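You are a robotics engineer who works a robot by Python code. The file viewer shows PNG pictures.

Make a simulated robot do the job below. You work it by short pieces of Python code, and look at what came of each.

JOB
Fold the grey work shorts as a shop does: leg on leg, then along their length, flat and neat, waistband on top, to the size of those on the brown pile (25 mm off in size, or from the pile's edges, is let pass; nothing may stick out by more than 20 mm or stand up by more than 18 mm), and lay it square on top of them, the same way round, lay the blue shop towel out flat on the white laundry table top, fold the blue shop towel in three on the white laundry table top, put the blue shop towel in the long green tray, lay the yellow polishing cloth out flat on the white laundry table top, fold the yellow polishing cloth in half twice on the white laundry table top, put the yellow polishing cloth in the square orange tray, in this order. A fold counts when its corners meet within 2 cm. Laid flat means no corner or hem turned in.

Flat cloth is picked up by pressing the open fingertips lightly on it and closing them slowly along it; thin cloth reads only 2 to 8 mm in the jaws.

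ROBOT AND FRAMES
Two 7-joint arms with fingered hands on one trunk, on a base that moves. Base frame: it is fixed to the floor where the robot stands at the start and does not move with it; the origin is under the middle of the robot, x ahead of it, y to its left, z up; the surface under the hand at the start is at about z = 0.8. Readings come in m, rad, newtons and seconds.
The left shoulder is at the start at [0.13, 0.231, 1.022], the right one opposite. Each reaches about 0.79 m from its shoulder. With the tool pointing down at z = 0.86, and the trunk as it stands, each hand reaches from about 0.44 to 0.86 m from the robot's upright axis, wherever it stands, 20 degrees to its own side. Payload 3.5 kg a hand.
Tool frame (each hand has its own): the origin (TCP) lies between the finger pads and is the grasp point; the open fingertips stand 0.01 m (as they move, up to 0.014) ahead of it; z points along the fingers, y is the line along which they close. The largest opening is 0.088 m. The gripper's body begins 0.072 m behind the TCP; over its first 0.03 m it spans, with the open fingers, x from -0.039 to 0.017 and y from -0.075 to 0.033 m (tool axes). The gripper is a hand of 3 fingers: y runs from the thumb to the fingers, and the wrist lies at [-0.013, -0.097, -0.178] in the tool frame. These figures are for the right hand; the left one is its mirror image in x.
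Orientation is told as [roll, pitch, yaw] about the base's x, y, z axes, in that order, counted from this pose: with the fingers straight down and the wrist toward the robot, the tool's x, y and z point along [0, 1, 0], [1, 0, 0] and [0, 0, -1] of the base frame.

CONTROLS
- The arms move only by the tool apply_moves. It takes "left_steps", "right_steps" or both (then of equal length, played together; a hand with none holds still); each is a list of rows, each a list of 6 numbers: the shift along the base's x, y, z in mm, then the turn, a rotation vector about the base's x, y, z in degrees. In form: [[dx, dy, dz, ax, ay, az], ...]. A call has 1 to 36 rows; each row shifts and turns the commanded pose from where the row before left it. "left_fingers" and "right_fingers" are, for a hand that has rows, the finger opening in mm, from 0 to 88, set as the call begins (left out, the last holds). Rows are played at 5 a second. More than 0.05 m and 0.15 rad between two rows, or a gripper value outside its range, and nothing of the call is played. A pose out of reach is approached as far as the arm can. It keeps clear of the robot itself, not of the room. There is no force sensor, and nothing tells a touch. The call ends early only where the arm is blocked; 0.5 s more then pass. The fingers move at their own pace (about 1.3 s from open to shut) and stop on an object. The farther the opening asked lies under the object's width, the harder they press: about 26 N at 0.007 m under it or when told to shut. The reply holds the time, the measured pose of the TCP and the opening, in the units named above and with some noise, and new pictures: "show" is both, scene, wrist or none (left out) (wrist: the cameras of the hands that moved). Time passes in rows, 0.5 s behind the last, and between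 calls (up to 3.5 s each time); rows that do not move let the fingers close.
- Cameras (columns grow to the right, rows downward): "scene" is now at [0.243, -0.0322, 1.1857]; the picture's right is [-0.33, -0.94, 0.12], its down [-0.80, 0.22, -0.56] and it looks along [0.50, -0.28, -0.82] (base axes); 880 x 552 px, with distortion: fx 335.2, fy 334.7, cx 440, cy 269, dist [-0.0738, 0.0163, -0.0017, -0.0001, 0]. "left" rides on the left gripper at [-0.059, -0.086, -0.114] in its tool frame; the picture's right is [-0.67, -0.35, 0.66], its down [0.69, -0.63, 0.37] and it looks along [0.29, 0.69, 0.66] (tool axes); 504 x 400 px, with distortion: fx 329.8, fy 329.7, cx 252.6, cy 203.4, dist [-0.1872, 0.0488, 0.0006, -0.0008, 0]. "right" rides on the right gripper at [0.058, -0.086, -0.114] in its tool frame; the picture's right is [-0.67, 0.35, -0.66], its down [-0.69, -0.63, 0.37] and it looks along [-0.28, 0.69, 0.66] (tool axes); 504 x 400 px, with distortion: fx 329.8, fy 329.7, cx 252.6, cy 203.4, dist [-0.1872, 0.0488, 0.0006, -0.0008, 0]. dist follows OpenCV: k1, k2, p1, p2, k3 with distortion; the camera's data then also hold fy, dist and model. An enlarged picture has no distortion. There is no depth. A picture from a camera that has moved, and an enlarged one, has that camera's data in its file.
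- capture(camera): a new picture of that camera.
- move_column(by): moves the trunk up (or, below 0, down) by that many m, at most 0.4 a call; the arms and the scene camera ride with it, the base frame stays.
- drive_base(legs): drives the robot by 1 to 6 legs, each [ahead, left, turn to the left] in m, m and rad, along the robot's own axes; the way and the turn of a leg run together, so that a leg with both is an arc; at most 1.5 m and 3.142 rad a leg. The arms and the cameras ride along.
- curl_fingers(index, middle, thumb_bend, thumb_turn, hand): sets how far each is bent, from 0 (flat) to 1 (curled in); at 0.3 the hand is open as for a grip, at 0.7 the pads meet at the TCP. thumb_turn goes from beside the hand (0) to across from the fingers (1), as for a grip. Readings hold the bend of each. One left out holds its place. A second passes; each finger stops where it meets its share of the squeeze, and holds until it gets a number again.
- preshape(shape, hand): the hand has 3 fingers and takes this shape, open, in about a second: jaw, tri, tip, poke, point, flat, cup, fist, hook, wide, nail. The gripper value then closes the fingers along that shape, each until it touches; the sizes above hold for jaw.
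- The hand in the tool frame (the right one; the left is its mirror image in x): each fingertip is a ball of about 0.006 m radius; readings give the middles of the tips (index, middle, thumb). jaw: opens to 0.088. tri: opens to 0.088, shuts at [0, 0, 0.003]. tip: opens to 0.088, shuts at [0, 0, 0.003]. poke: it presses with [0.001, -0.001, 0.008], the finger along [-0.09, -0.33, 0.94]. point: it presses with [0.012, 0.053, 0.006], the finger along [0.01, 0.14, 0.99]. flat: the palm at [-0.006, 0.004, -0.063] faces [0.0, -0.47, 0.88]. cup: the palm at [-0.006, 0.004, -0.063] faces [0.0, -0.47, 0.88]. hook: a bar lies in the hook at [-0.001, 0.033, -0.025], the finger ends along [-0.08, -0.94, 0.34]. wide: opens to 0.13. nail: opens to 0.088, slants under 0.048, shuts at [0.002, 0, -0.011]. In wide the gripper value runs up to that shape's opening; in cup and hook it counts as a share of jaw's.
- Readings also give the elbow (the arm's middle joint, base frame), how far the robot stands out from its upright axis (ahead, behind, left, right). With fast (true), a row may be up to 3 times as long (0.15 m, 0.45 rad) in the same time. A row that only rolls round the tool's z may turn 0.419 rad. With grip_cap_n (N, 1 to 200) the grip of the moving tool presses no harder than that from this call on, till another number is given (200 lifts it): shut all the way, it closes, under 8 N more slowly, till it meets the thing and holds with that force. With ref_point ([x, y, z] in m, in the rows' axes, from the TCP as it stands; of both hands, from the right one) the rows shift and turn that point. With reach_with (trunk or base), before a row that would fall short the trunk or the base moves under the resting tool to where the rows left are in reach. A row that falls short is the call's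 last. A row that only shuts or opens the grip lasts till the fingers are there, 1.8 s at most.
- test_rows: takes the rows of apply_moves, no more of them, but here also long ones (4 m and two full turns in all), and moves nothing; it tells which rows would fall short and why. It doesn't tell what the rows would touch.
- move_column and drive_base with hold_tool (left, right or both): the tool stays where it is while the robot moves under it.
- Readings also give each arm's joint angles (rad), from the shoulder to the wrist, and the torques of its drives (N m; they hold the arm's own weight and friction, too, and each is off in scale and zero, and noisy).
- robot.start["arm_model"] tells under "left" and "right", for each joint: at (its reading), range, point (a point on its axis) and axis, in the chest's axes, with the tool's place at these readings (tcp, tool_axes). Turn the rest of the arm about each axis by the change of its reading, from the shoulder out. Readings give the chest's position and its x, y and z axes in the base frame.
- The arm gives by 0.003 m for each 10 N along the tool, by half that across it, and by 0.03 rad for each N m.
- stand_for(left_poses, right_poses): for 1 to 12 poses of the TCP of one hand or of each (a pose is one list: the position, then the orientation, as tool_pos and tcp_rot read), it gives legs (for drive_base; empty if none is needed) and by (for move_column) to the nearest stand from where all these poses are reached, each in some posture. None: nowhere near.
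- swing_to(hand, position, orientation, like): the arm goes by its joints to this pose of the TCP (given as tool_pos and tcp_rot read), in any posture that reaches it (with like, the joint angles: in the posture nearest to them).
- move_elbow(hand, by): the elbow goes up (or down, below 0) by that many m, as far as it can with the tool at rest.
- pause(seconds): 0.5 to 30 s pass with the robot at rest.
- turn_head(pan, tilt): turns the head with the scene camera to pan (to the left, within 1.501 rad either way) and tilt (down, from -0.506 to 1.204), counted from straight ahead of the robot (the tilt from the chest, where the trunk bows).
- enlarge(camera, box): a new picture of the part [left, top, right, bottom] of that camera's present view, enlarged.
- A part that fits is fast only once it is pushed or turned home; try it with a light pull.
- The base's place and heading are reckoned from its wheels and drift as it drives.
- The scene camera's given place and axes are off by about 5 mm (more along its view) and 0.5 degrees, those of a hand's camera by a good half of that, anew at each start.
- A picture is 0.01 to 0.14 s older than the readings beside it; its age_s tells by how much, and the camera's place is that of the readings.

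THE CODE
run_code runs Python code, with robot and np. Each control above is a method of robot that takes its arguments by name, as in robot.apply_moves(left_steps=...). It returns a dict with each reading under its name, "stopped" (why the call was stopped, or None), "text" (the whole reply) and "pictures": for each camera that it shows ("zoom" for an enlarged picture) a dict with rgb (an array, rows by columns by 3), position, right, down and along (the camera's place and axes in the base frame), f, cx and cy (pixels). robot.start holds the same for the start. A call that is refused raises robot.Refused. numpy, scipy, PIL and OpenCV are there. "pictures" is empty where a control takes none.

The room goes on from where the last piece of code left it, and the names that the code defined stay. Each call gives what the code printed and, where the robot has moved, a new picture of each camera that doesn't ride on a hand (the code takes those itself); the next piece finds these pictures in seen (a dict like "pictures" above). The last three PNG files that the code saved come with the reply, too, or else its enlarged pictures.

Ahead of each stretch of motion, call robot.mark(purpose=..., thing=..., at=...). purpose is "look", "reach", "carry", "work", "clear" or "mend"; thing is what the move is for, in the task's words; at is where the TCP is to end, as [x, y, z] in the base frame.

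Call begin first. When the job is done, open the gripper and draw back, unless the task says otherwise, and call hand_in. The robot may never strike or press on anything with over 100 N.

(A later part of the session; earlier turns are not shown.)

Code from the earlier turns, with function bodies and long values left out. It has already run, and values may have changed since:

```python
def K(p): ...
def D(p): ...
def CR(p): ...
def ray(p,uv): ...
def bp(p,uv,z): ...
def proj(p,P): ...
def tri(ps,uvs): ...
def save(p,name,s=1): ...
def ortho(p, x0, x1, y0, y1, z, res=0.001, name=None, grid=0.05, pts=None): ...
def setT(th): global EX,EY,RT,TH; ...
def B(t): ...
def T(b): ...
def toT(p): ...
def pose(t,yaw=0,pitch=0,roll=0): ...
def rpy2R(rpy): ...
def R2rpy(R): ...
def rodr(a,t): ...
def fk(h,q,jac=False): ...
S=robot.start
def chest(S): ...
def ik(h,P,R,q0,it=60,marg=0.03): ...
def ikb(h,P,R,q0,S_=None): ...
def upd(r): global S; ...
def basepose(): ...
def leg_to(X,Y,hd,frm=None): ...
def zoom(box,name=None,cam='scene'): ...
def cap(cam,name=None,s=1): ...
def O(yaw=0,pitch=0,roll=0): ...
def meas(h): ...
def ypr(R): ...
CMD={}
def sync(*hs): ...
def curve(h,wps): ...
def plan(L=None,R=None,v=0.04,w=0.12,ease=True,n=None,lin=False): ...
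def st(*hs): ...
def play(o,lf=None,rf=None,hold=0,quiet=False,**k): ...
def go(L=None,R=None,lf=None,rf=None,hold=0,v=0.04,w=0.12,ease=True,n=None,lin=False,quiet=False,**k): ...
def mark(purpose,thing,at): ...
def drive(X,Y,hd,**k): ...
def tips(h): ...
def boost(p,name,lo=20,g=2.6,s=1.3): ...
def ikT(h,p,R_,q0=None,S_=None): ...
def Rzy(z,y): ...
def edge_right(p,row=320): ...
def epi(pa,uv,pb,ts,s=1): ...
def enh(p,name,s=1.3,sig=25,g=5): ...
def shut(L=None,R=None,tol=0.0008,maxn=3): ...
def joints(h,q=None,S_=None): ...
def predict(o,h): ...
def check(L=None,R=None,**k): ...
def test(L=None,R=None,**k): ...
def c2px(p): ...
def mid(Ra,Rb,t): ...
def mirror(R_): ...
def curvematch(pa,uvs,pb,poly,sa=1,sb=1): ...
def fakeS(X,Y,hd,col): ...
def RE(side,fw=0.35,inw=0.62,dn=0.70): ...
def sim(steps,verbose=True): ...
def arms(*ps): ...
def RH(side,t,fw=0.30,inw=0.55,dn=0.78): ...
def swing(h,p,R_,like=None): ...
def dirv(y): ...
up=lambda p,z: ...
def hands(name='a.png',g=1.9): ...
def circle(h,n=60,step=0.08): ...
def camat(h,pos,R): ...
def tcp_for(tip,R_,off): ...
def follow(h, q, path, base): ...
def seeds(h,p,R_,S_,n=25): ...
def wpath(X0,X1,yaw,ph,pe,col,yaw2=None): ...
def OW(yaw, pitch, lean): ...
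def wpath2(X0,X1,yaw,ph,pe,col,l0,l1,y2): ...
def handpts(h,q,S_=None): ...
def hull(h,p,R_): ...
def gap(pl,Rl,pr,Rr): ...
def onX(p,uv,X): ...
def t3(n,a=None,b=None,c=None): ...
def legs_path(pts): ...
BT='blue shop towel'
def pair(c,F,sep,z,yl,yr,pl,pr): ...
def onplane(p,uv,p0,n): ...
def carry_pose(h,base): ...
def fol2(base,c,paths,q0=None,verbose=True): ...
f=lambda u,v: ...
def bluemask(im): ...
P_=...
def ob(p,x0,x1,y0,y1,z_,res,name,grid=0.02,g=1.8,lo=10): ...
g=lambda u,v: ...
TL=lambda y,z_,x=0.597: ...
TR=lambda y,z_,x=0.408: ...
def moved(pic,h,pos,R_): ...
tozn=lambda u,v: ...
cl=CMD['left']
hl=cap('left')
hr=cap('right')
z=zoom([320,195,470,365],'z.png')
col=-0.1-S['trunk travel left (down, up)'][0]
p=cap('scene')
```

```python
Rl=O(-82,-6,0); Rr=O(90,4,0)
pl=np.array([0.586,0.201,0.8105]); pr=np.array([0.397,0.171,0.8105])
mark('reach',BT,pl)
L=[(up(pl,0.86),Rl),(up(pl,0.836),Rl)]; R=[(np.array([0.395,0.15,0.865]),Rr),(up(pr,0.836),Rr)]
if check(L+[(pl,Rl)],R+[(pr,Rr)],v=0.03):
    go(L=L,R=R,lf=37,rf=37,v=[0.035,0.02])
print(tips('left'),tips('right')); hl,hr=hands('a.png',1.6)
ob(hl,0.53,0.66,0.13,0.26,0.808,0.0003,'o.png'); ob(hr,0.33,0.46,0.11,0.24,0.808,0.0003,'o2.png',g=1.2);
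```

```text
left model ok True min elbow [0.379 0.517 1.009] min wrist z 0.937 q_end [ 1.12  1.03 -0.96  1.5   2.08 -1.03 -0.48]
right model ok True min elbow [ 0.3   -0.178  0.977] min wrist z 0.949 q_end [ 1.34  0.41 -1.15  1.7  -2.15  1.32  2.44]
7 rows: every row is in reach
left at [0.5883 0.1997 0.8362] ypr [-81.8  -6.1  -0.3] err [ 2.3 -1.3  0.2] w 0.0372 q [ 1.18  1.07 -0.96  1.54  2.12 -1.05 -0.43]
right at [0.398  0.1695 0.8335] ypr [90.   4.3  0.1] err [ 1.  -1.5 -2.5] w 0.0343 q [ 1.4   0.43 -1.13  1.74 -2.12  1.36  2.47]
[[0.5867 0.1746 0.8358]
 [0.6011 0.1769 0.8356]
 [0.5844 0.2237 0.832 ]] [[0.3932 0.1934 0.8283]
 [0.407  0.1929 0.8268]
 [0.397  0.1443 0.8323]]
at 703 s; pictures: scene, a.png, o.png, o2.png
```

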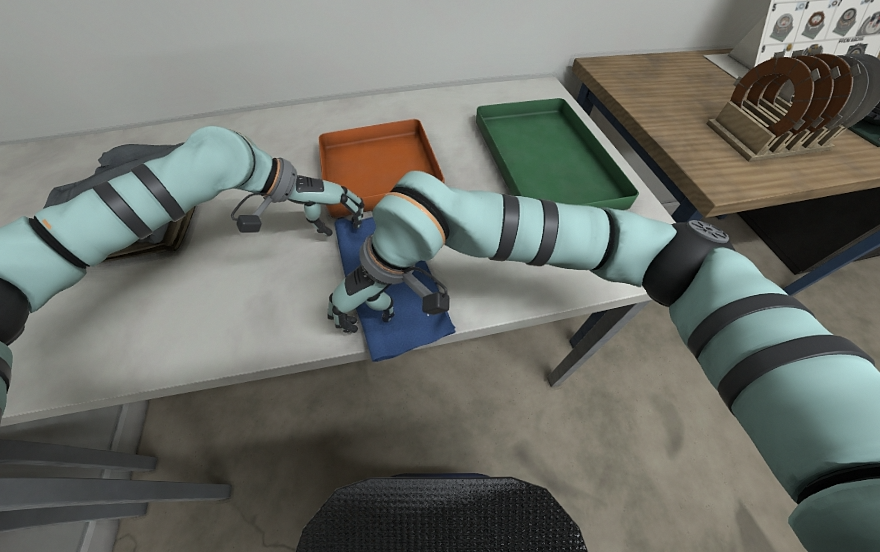

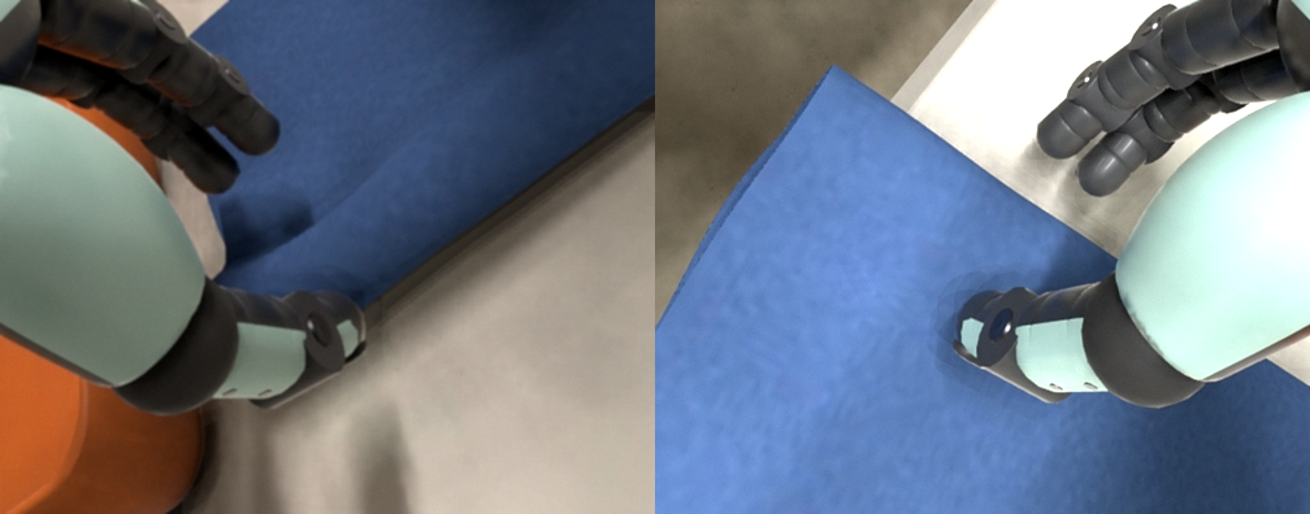

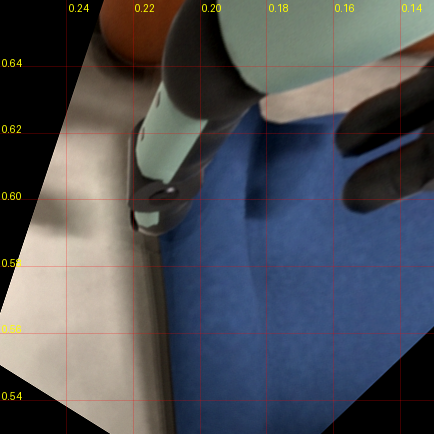

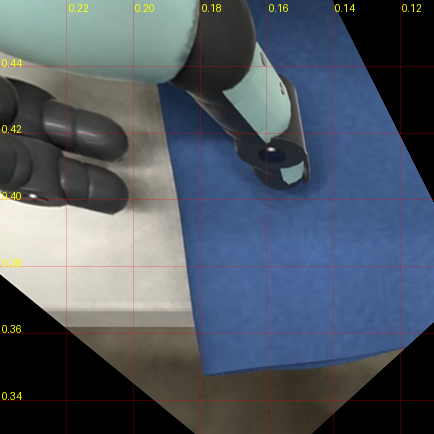

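```python
pl=np.array([0.585,0.2025,0.8092]); pr=np.array([0.397,0.174,0.8112])
go(L=[(up(pl,0.82),Rl),(pl,Rl)],R=[(up(pr,0.822),Rr),(pr,Rr)],v=[0.014,0.007]); print(tips('left'),tips('right'))
shut(L=1,R=1)
hands('a.png',1.6)
p=cap('scene'); z=zoom([290,185,480,375],'z.png'); boost(z,'z.png',10,1.7,1.0)
```

```text
left at [0.5881 0.2004 0.8118] ypr [-82.   -6.1  -0.1] err [ 3.1 -2.1  2.6] w 0.0375 q [ 1.14  1.04 -0.96  1.5   2.09 -1.02 -0.48]
right at [0.3974 0.1723 0.8117] ypr [90.   4.   0.1] err [ 0.4 -1.7  0.5] w 0.035 q [ 1.36  0.41 -1.15  1.7  -2.14  1.32  2.46]
[[0.5865 0.1754 0.8114]
 [0.6009 0.1776 0.8113]
 [0.5843 0.2244 0.8076]] [[0.3921 0.1962 0.8076]
 [0.4061 0.1954 0.8076]
 [0.3964 0.1472 0.8104]]
left at [0.5884 0.2005 0.8122] ypr [-81.8  -6.1  -0.2] err [ 3.4 -2.   3. ] w 0.0002 q [ 1.14  1.04 -0.96  1.5   2.09 -1.02 -0.48]
right at [0.3983 0.171  0.812 ] ypr [89.9  4.2  0. ] err [ 1.3 -3.   0.8] w 0.0 q [ 1.36  0.41 -1.16  1.7  -2.14  1.32  2.46]
[[[-0.0058, 0.0025, 0.0036], [0.0084, 0.003, 0.0026], [0.0, -0.0157, 0.0035]], [[0.0064, 0.002, 0.0035], [-0.0092, 0.0022, 0.0039], [-0.0005, -0.0159, 0.0025]]]
at 706 s; pictures: scene, a.png, z.png
```

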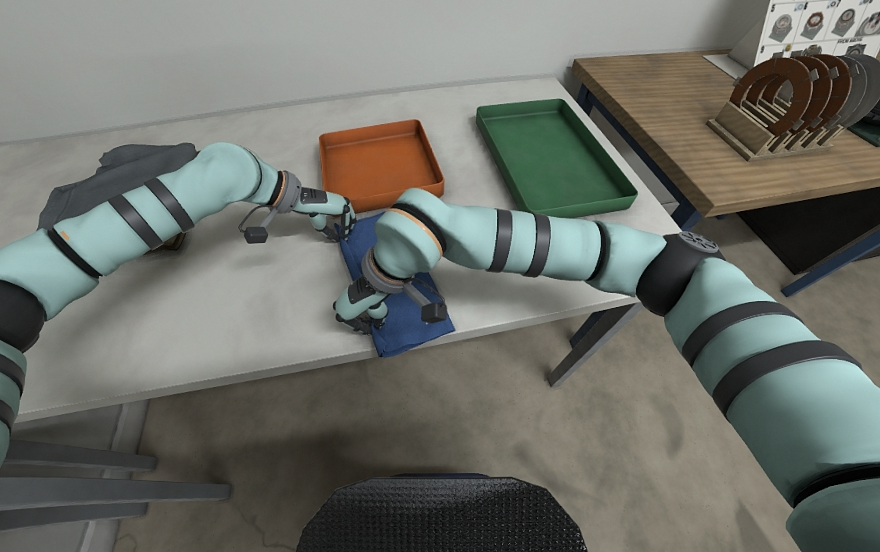

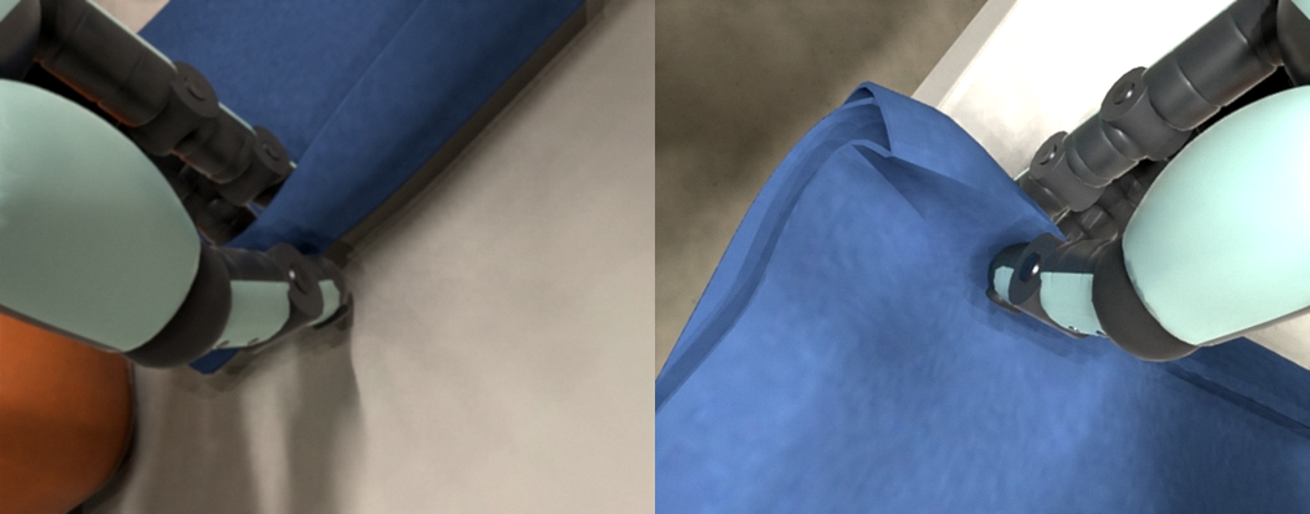

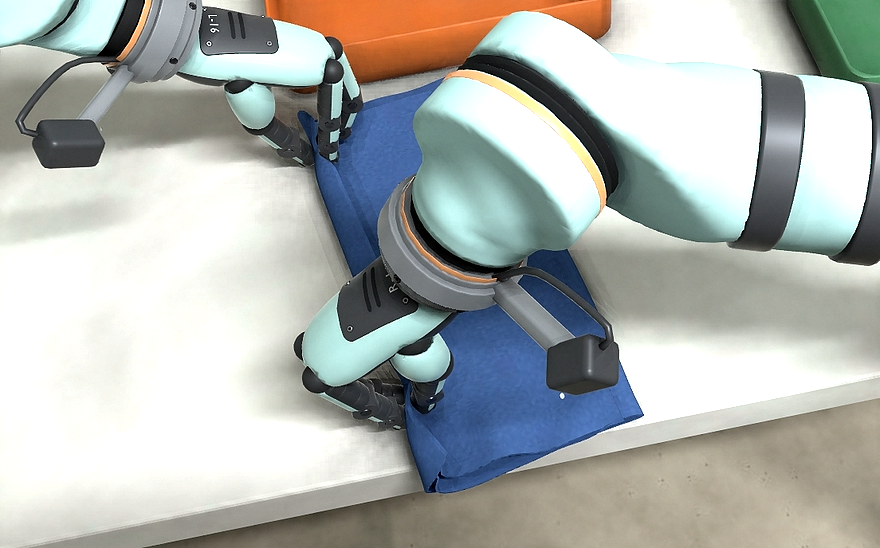

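```python
dl=np.array([0.588,0.2005,0])-np.array([0.398,0.171,0]); 
def pk(cx,cy,z_,rot,pl_=0,pr_=0,tw=0,lean=0):
    d=rodr([0,0,1],np.radians(rot))@dl/2; c=np.array([cx,cy,z_])
    return (c+d,OW(-82+rot+tw,pl_,lean)),(c-d,O(90+rot,pr_,0))
W=[pk(0.494,0.172,0.85,-1,-4,3),pk(0.50,0.12,0.915,-4,-2,1,2),pk(0.525,0.07,0.975,-7,0,0,5,3),pk(0.54,0.045,0.995,-8,0,0,6,5)]
L=[w[0] for w in W]; R=[w[1] for w in W]
mark('carry',BT,[0.80,-0.2,0.82])
if check(L,R,v=0.025):
    go(L=L,R=R,v=0.025)
hands('a.png',1.6)
p=cap('scene'); z=zoom([340,100,600,370],'z.png'); boost(z,'z.png',10,1.5,1.0)
```

```text
left model ok True min elbow [0.377 0.517 1.009] min wrist z 0.936 q_end [ 1.74  0.64 -1.07  0.99  2.17 -1.38 -0.2 ]
right model ok True min elbow [ 0.301 -0.176  0.98 ] min wrist z 0.949 q_end [ 1.52  0.8  -0.84  1.75 -1.82  1.57  2.29]
12 rows: every row is in reach
left at [0.6372 0.0443 0.9954] ypr [-83.8  -0.5   4.3] err [ 1.  -2.1  0.4] w 0.0 q [ 1.74  0.64 -1.04  1.01  2.16 -1.4  -0.17]
right at [0.4448 0.04   0.9949] ypr [82.3  0.1  0.3] err [ 0.9 -3.7 -0.1] w 0.0 q [ 1.53  0.8  -0.84  1.77 -1.82  1.58  2.3 ]
at 710 s; pictures: scene, a.png, z.png
```

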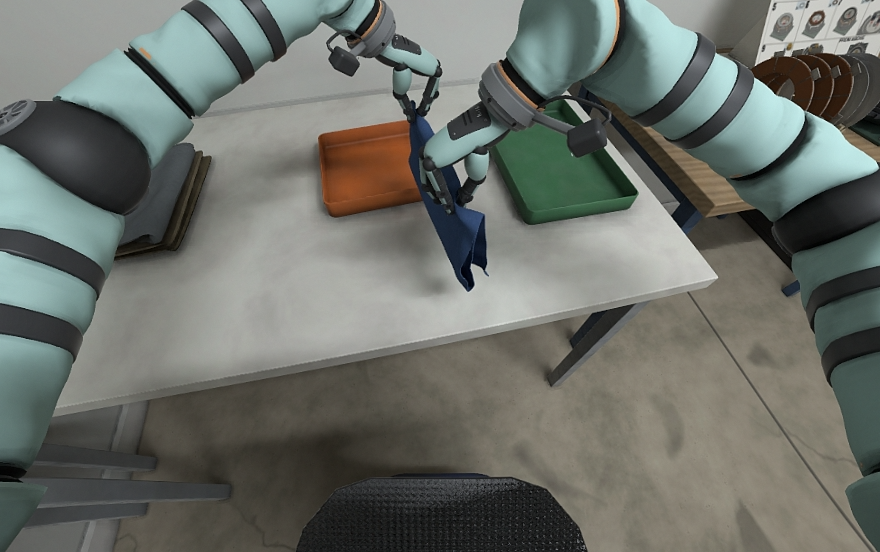

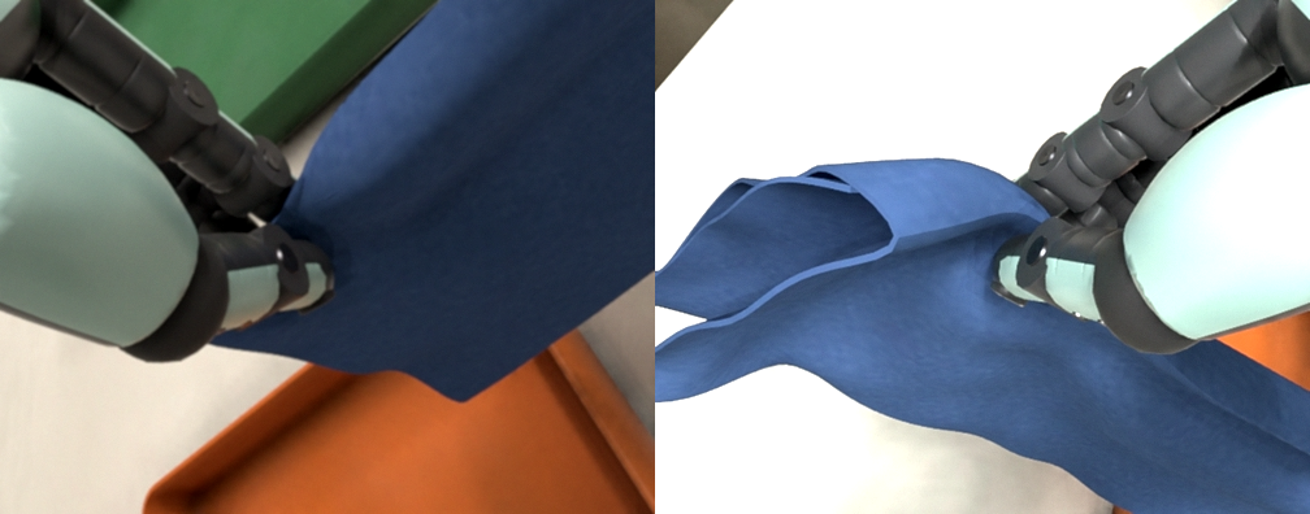

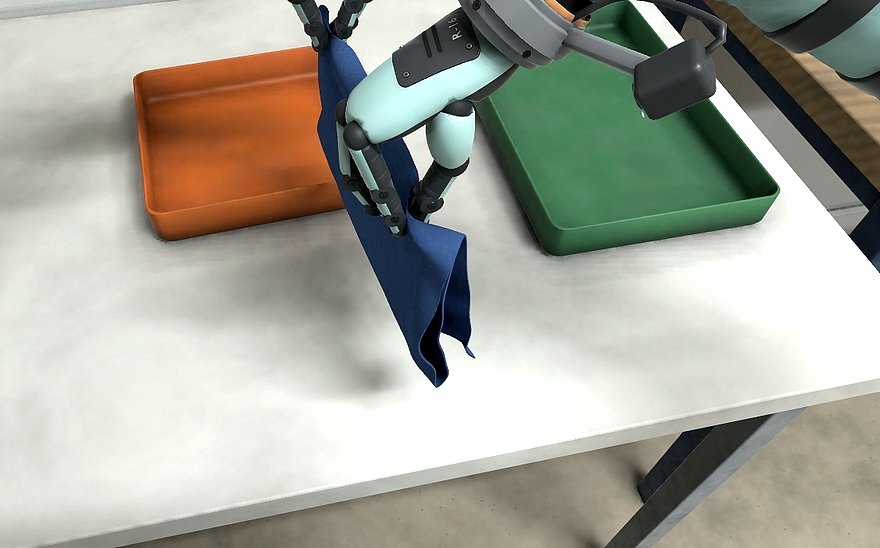

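```python
ft=bp(p,(553,386),0.0); print(ft,bp(p,(787,296),0.0),bp(p,(705,218),0.86))
if ft[0]>0.40:
    r=drive(0.095,-0.17,-12); print(r.get('stopped')); st()
p=cap('scene'); ortho(p,0.45,1.0,-0.45,0.0,0.84,0.0007,'o.png');
```

```text
[ 0.4082 -0.3731  0.    ] [ 0.531  -1.6109  0.    ] [ 0.4556 -0.4214  0.86  ]
base [  0.098  -0.166 -11.881]
None
left at [ 0.7485 -0.2712  0.9938] ypr [-83.5  -0.5   4.6] err [0. 0. 0.] w 0.0 q [ 1.73  0.66 -1.04  1.04  2.15 -1.39 -0.17]
right at [ 0.557  -0.2758  0.9946] ypr [82.4  0.   0.4] err [0. 0. 0.] w 0.0 q [ 1.53  0.8  -0.84  1.77 -1.82  1.58  2.3 ]
at 713 s; pictures: scene, o.png
```

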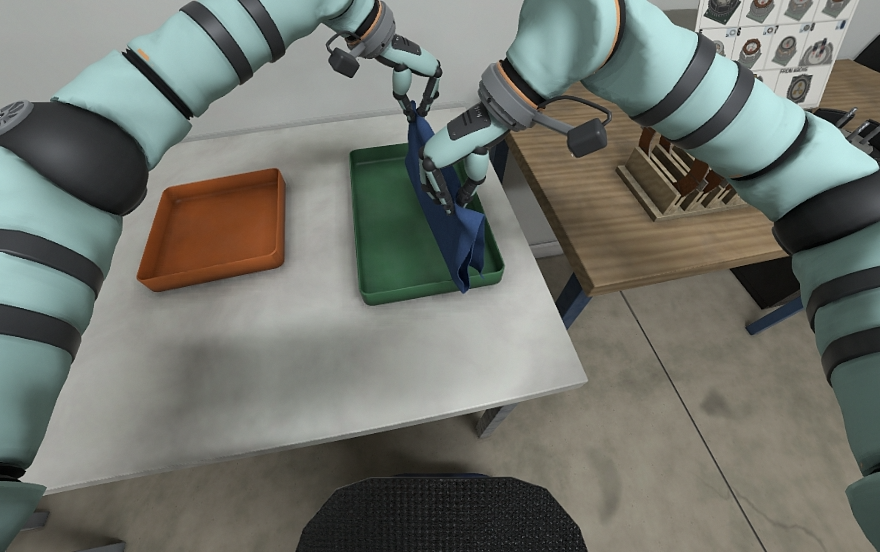

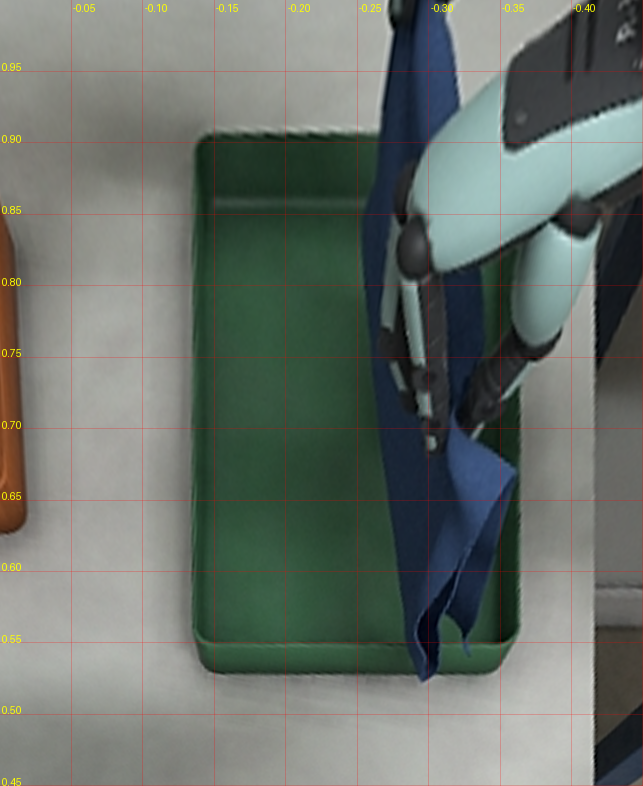

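```python
W=[pk(0.715,-0.295,0.975,-8,0,0,8,9),pk(0.721,-0.297,0.925,-8,0,0,8,10),pk(0.721,-0.265,0.885,-8,-2,1,8,10),pk(0.721,-0.228,0.85,-8,-5,3,8,10),pk(0.721,-0.208,0.832,-8,-8,6,8,10)]
L=[w[0] for w in W]; R=[w[1] for w in W]
vv=[0.025,0.02,0.018,0.018,0.014]
if check(L,R,v=vv):
    go(L=L,R=R,v=vv)
hands('a.png',1.7)
p=cap('scene'); z=zoom([320,110,540,320],'z.png'); boost(z,'z.png',5,1.7,1.0)
```

```text
left model ok False min elbow [0.535 0.054 1.019] min wrist z 0.954 q_end [ 1.41  0.6  -0.96  0.76  2.14 -1.06 -0.85]
right model ok True min elbow [ 0.427 -0.495  1.011] min wrist z 0.972 q_end [ 1.46  0.42 -1.08  1.29 -1.99  1.38  2.17]
14 rows: every row is in reach
left at [ 0.8163 -0.2943  0.9528] ypr [-82.1  -1.5   9.4] err [ -0.8 -87.7 120.8] w 0.0 q [ 1.84  0.25 -0.95  0.18  2.12 -1.35 -0.69]
right at [ 0.6214 -0.2965  0.9407] ypr [82.1  0.1 -0.2] err [ -3.5 -87.1 108.7] w 0.0 q [ 1.5   0.73 -0.91  1.48 -1.82  1.54  2.04]
at 717 s; pictures: scene, a.png, z.png
```

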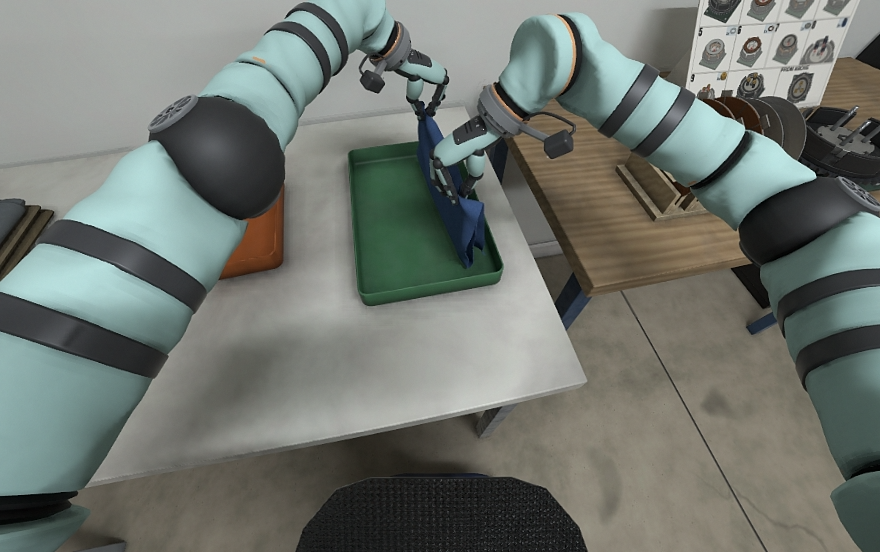

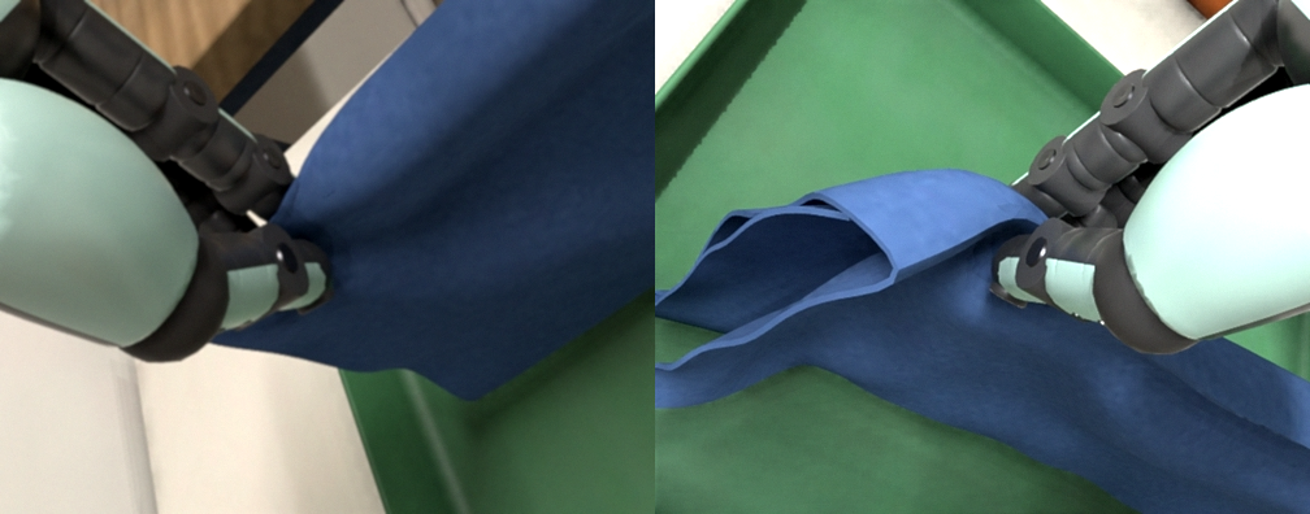

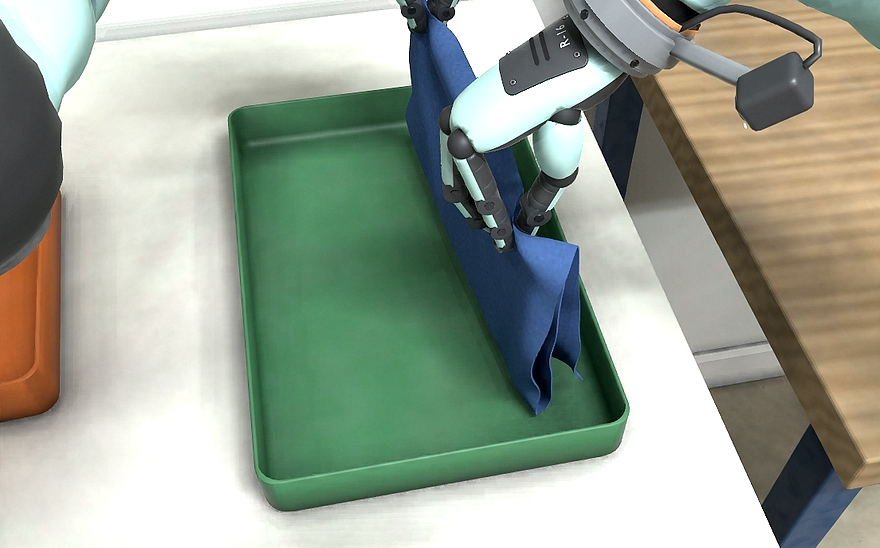

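```python
print(S['text'][:300]); sync()
W=[pk(0.713,-0.292,0.935,-8,0,0,11,14),pk(0.713,-0.262,0.885,-8,-2,1,11,14),pk(0.715,-0.227,0.85,-8,-5,3,10,12),pk(0.715,-0.208,0.832,-8,-8,6,8,11)]
L=[w[0] for w in W]; R=[w[1] for w in W]
vv=[0.015,0.018,0.018,0.014]
o=plan(L,R,v=vv); print(predict(o,'left')[2])
if check(L,R,v=vv) and predict(o,'left')[2]:
    go(L=L,R=R,v=vv)
hands('a.png',1.7)
p=cap('scene'); z=zoom([320,110,540,320],'z.png'); boost(z,'z.png',5,1.7,1.0)
```

```text
t: 716.3
left_tool_pos: [0.1324, -0.8576, 0.9528]
left_tcp_rot: [0.164, -0.027, -2.504]
left_width: 0.0
left_shape: jaw
left_bend: [0.71, 0.72, 0.66, 1.0]
left_fingertips: [[-0.0048, -0.0012, 0.0032], [0.0093, 0.0005, 0.0026], [0.0013, -0.0117, 0.0031]]
left_joint angles: [1.843, 0.25, -0.953, 0.176
False
left model ok False min elbow [ 0.529 -0.04   1.051] min wrist z 0.952 q_end [ 1.59  0.31 -0.69  0.06  2.13 -1.29 -1.17]
right model ok True min elbow [ 0.424 -0.498  1.009] min wrist z 0.972 q_end [ 1.45  0.44 -1.07  1.33 -2.    1.38  2.18]
11 rows: every row is in reach
at 717 s; pictures: scene, a.png, z.png
```

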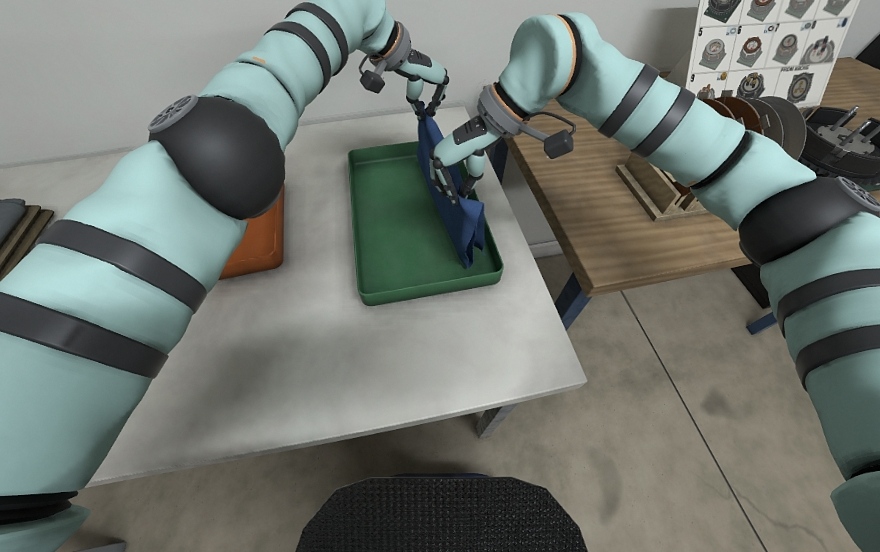

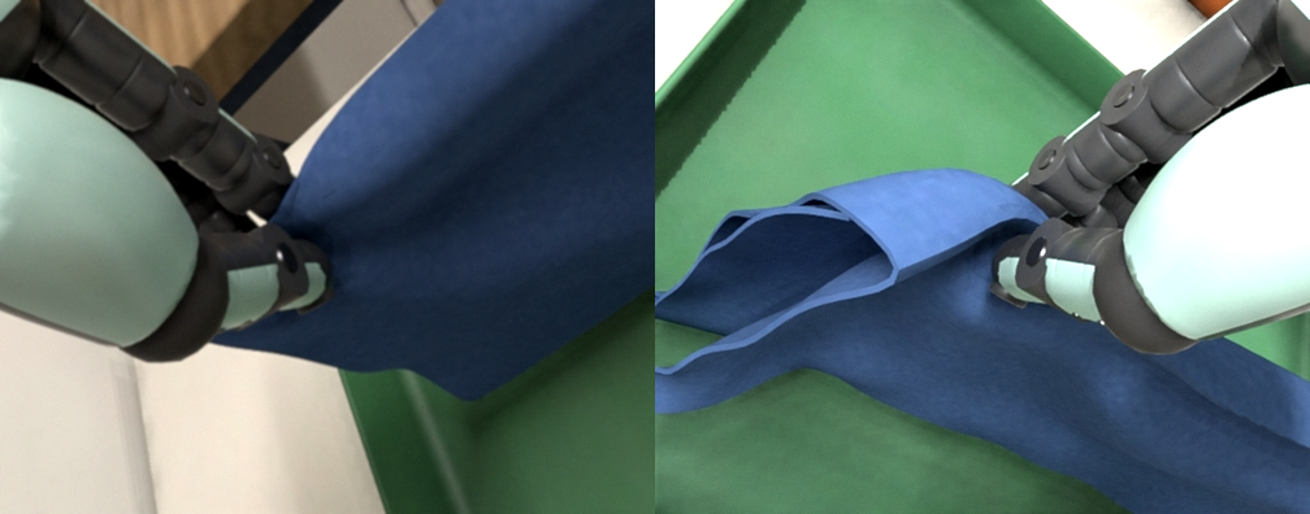

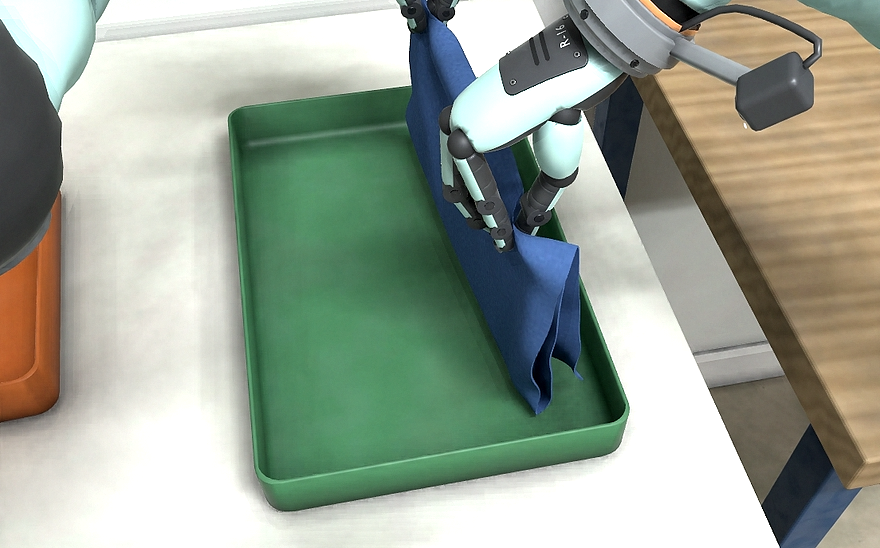

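```python
ok=True
for p_,R_ in L:
    q,k=ikT('left',p_,R_,np.array([1.6,0.6,-1.05,0.9,1.9,-1.1,-0.4])); print(k,q.round(2)); ok&=k
if ok:
    go(L=L,R=R,v=vv)
hands('a.png',1.7)
p=cap('scene'); z=zoom([320,110,540,320],'z.png'); boost(z,'z.png',5,1.7,1.0)
```

```text
True [ 1.69  0.46 -1.05  0.72  1.93 -1.15 -0.42]
True [ 1.55  0.55 -1.04  0.86  1.89 -1.04 -0.48]
True [ 1.44  0.6  -0.98  0.87  1.96 -1.02 -0.64]
True [ 1.37  0.61 -0.92  0.84  2.05 -1.04 -0.79]
left at [ 0.8074 -0.2043  0.8312] ypr [-83.4  -9.5  11.1] err [-3.7  2.3 -0.8] w 0.0 q [ 1.37  0.66 -0.99  0.93  2.07 -0.99 -0.77]
right at [ 0.6205 -0.209   0.8333] ypr [82.2  6.   0.2] err [1.6 0.4 1.3] w 0.0 q [ 1.45  0.44 -1.08  1.34 -1.99  1.38  2.19]
at 720 s; pictures: scene, a.png, z.png
```

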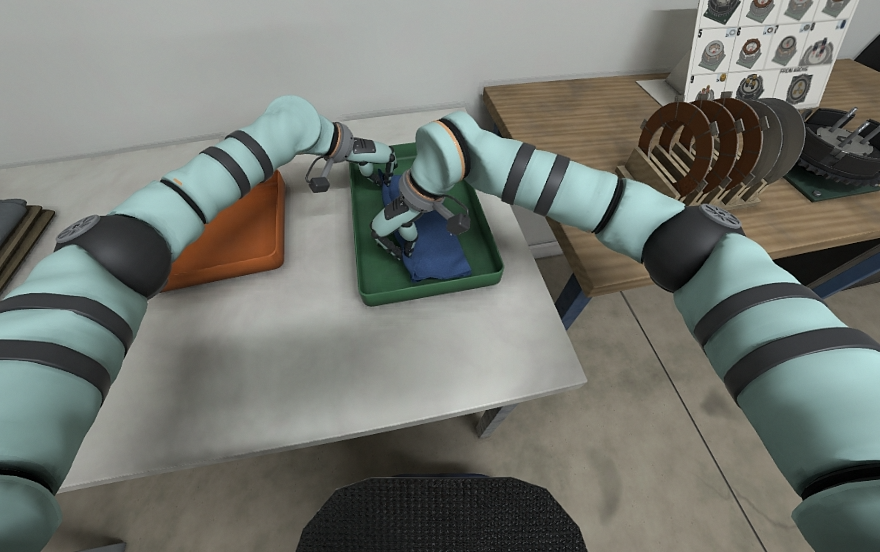

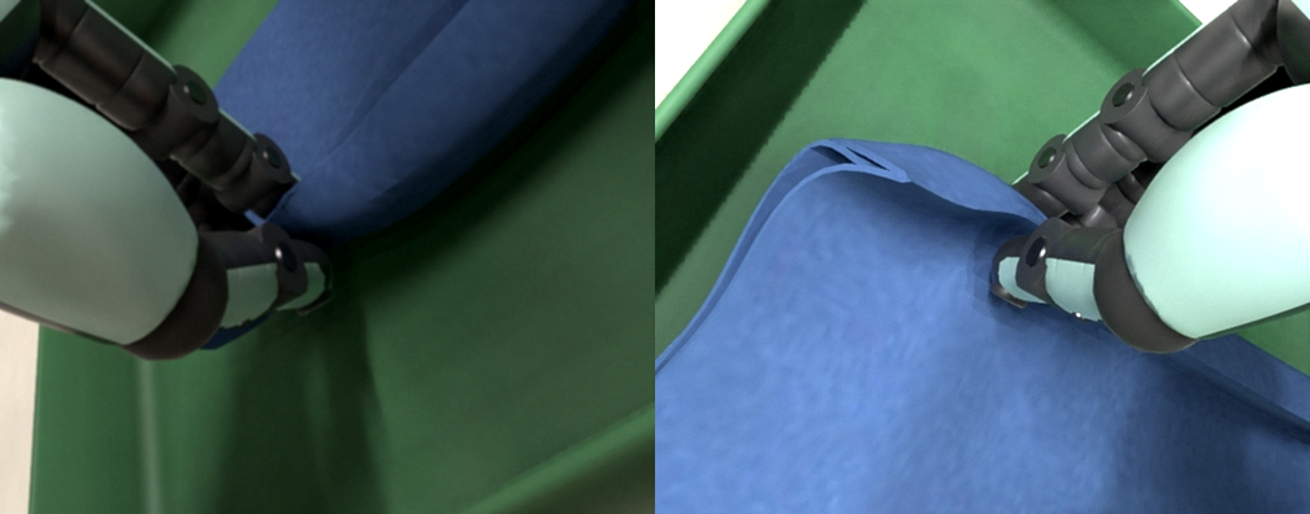

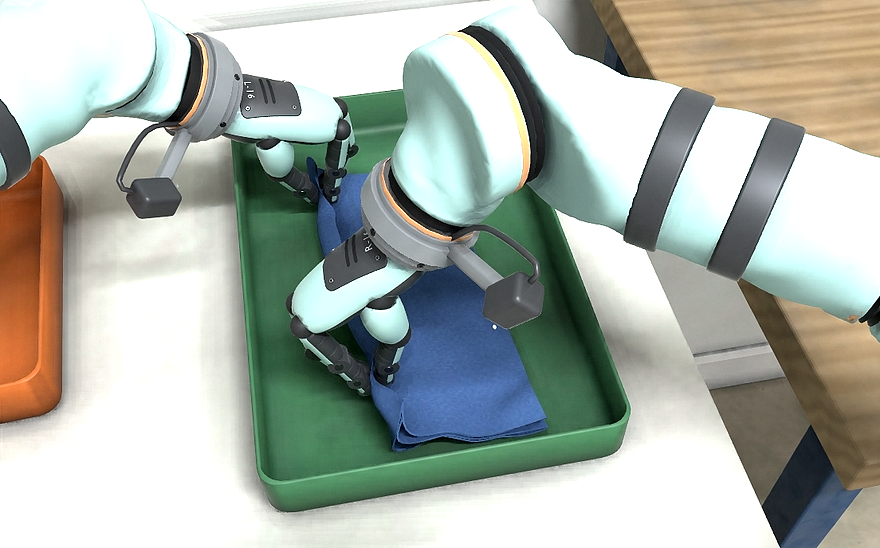

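```python
mark('clear',BT,[0.72,-0.15,0.98])
w=pk(0.716,-0.206,0.824,-8,-10,8,8,11); go(L=[w[0]],R=[w[1]],v=0.01,quiet=True)
w=pk(0.716,-0.196,0.824,-8,-8,6,8,11); go(L=[w[0]],R=[w[1]],lf=20,rf=20,n=2,ease=False,quiet=True)
W=[pk(0.716,-0.189,0.832,-8,-4,2,8,11),pk(0.712,-0.186,0.88,-8,0,0,8,11)]
go(L=[w[0] for w in W],R=[w[1] for w in W],v=[0.01,0.022])
hl=cap('left'); hr=cap('right'); boost({'rgb':np.hstack([hl['rgb'],hr['rgb']])},'a.png',5,1.6,1.6)
p=cap('scene'); z=zoom([320,110,540,320],'z.png'); boost(z,'z.png',5,1.7,1.0)
```

```text
left at [ 0.8061 -0.1805  0.8797] ypr [-82.   -1.7  11. ] err [-2.1  4.1 -0.3] w 0.0212 q [ 1.51  0.77 -1.1   1.02  2.07 -1.11 -0.55]
right at [ 0.6154 -0.1895  0.879 ] ypr [82.1  0.4  0.2] err [-0.5 -2.1 -1. ] w 0.0211 q [ 1.48  0.46 -1.    1.41 -1.96  1.38  2.24]
at 723 s; pictures: scene, a.png, z.png
```

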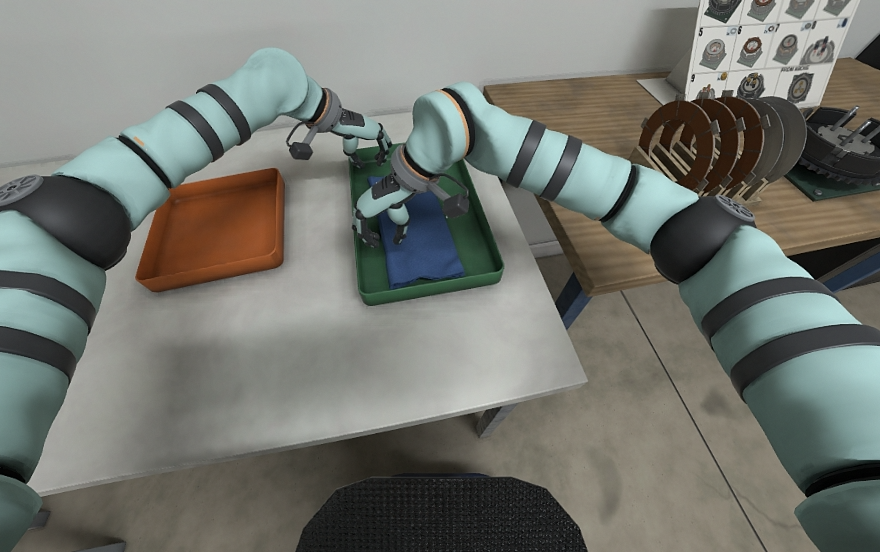

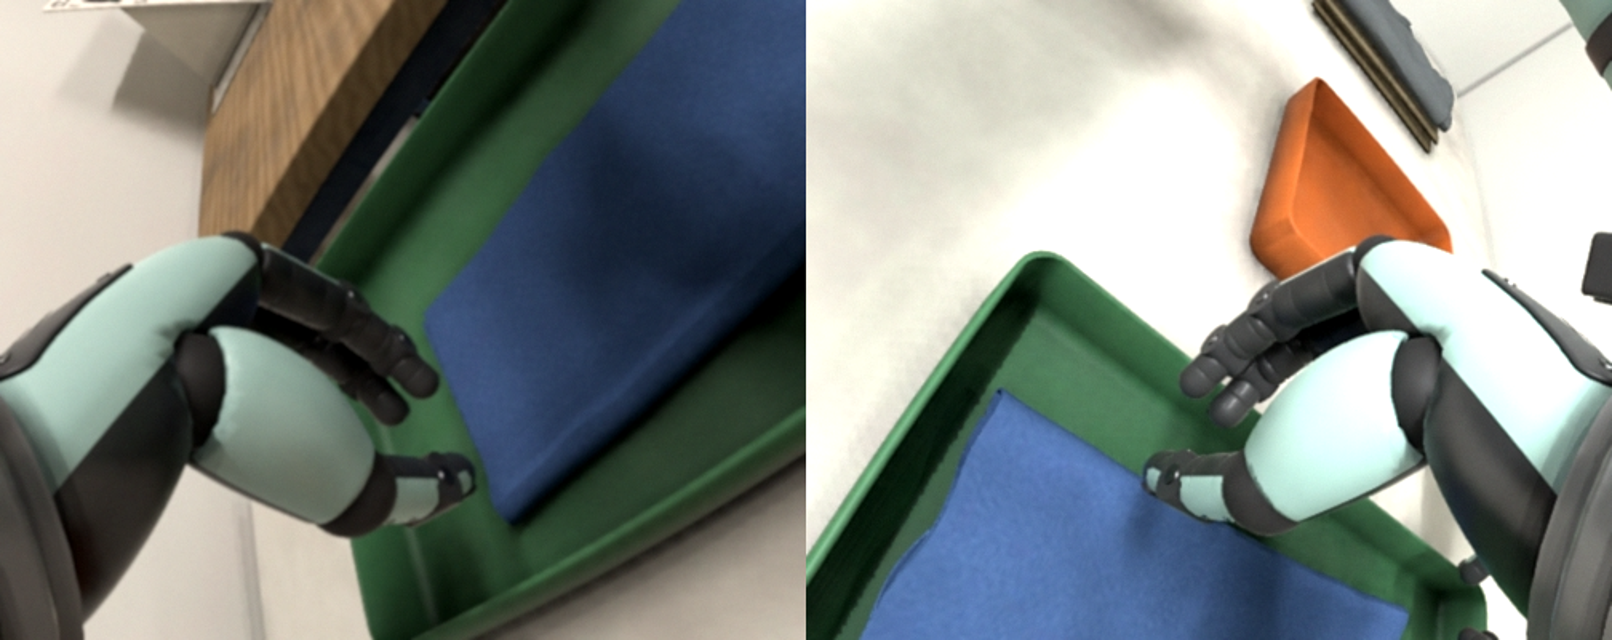

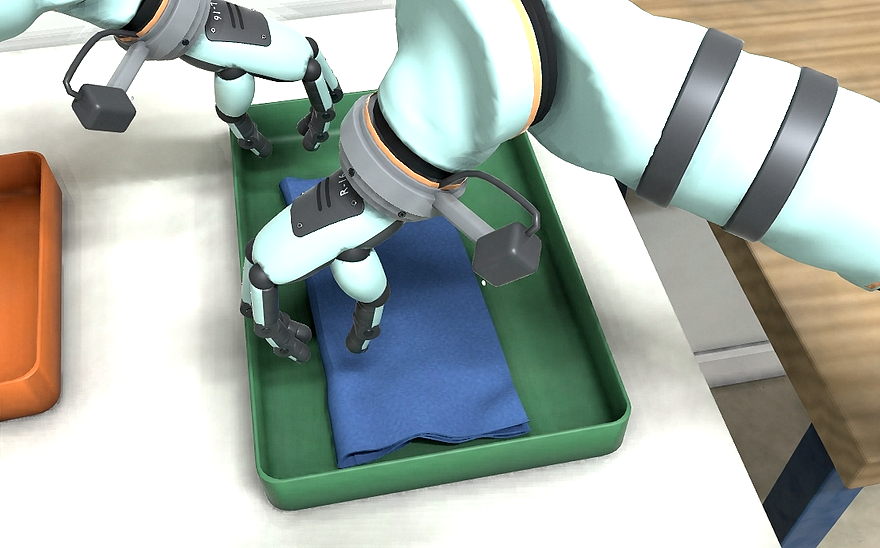

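```python
b=basepose(); rel=lambda a,l,z_,b=None:(lambda b_: np.array([b_[0],b_[1],0])+rodr([0,0,1],np.radians(b_[2]))@np.array([a,l,z_]))(b or basepose())
L=[(np.array([0.77,-0.14,0.96]),OW(-72,-3,8)),(rel(0.52,0.22,1.03),O(b[2]-35,-12,0))]
R=[(np.array([0.61,-0.21,0.96]),O(75,-3,0)),(rel(0.50,-0.17,1.03),O(b[2]+65,-10,0))]
if check(L,R,v=0.04):
    go(L=L,R=R,lf=46,rf=46,v=0.04)
p=cap('scene'); z=zoom([330,130,520,315],'z.png'); boost(z,'z.png',5,1.7,1.0); ob(z,0.55,0.92,-0.38,-0.12,0.81,0.0005,'o.png',g=1.7);
```

```text
left model ok True min elbow [0.541 0.082 1.058] min wrist z 1.012 q_end [ 1.58  1.63 -1.11  2.11  1.82 -0.91  0.61]
right model ok True min elbow [ 0.428 -0.5    1.02 ] min wrist z 1.014 q_end [ 1.15  1.25 -0.45  1.94 -1.74  1.42  2.52]
11 rows: every row is in reach
left at [ 0.6476 -0.0529  1.0279] ypr [-46.8 -12.    0.3] err [-4.2  5.4 -2.1] w 0.0447 q [ 1.55  1.66 -1.09  2.14  1.82 -0.9   0.62]
right at [ 0.554  -0.4358  1.0313] ypr [53.1 -9.8 -0.1] err [ 2.1 -0.   1.3] w 0.0453 q [ 1.16  1.25 -0.46  1.94 -1.74  1.42  2.52]
at 726 s; pictures: scene, z.png, o.png
```

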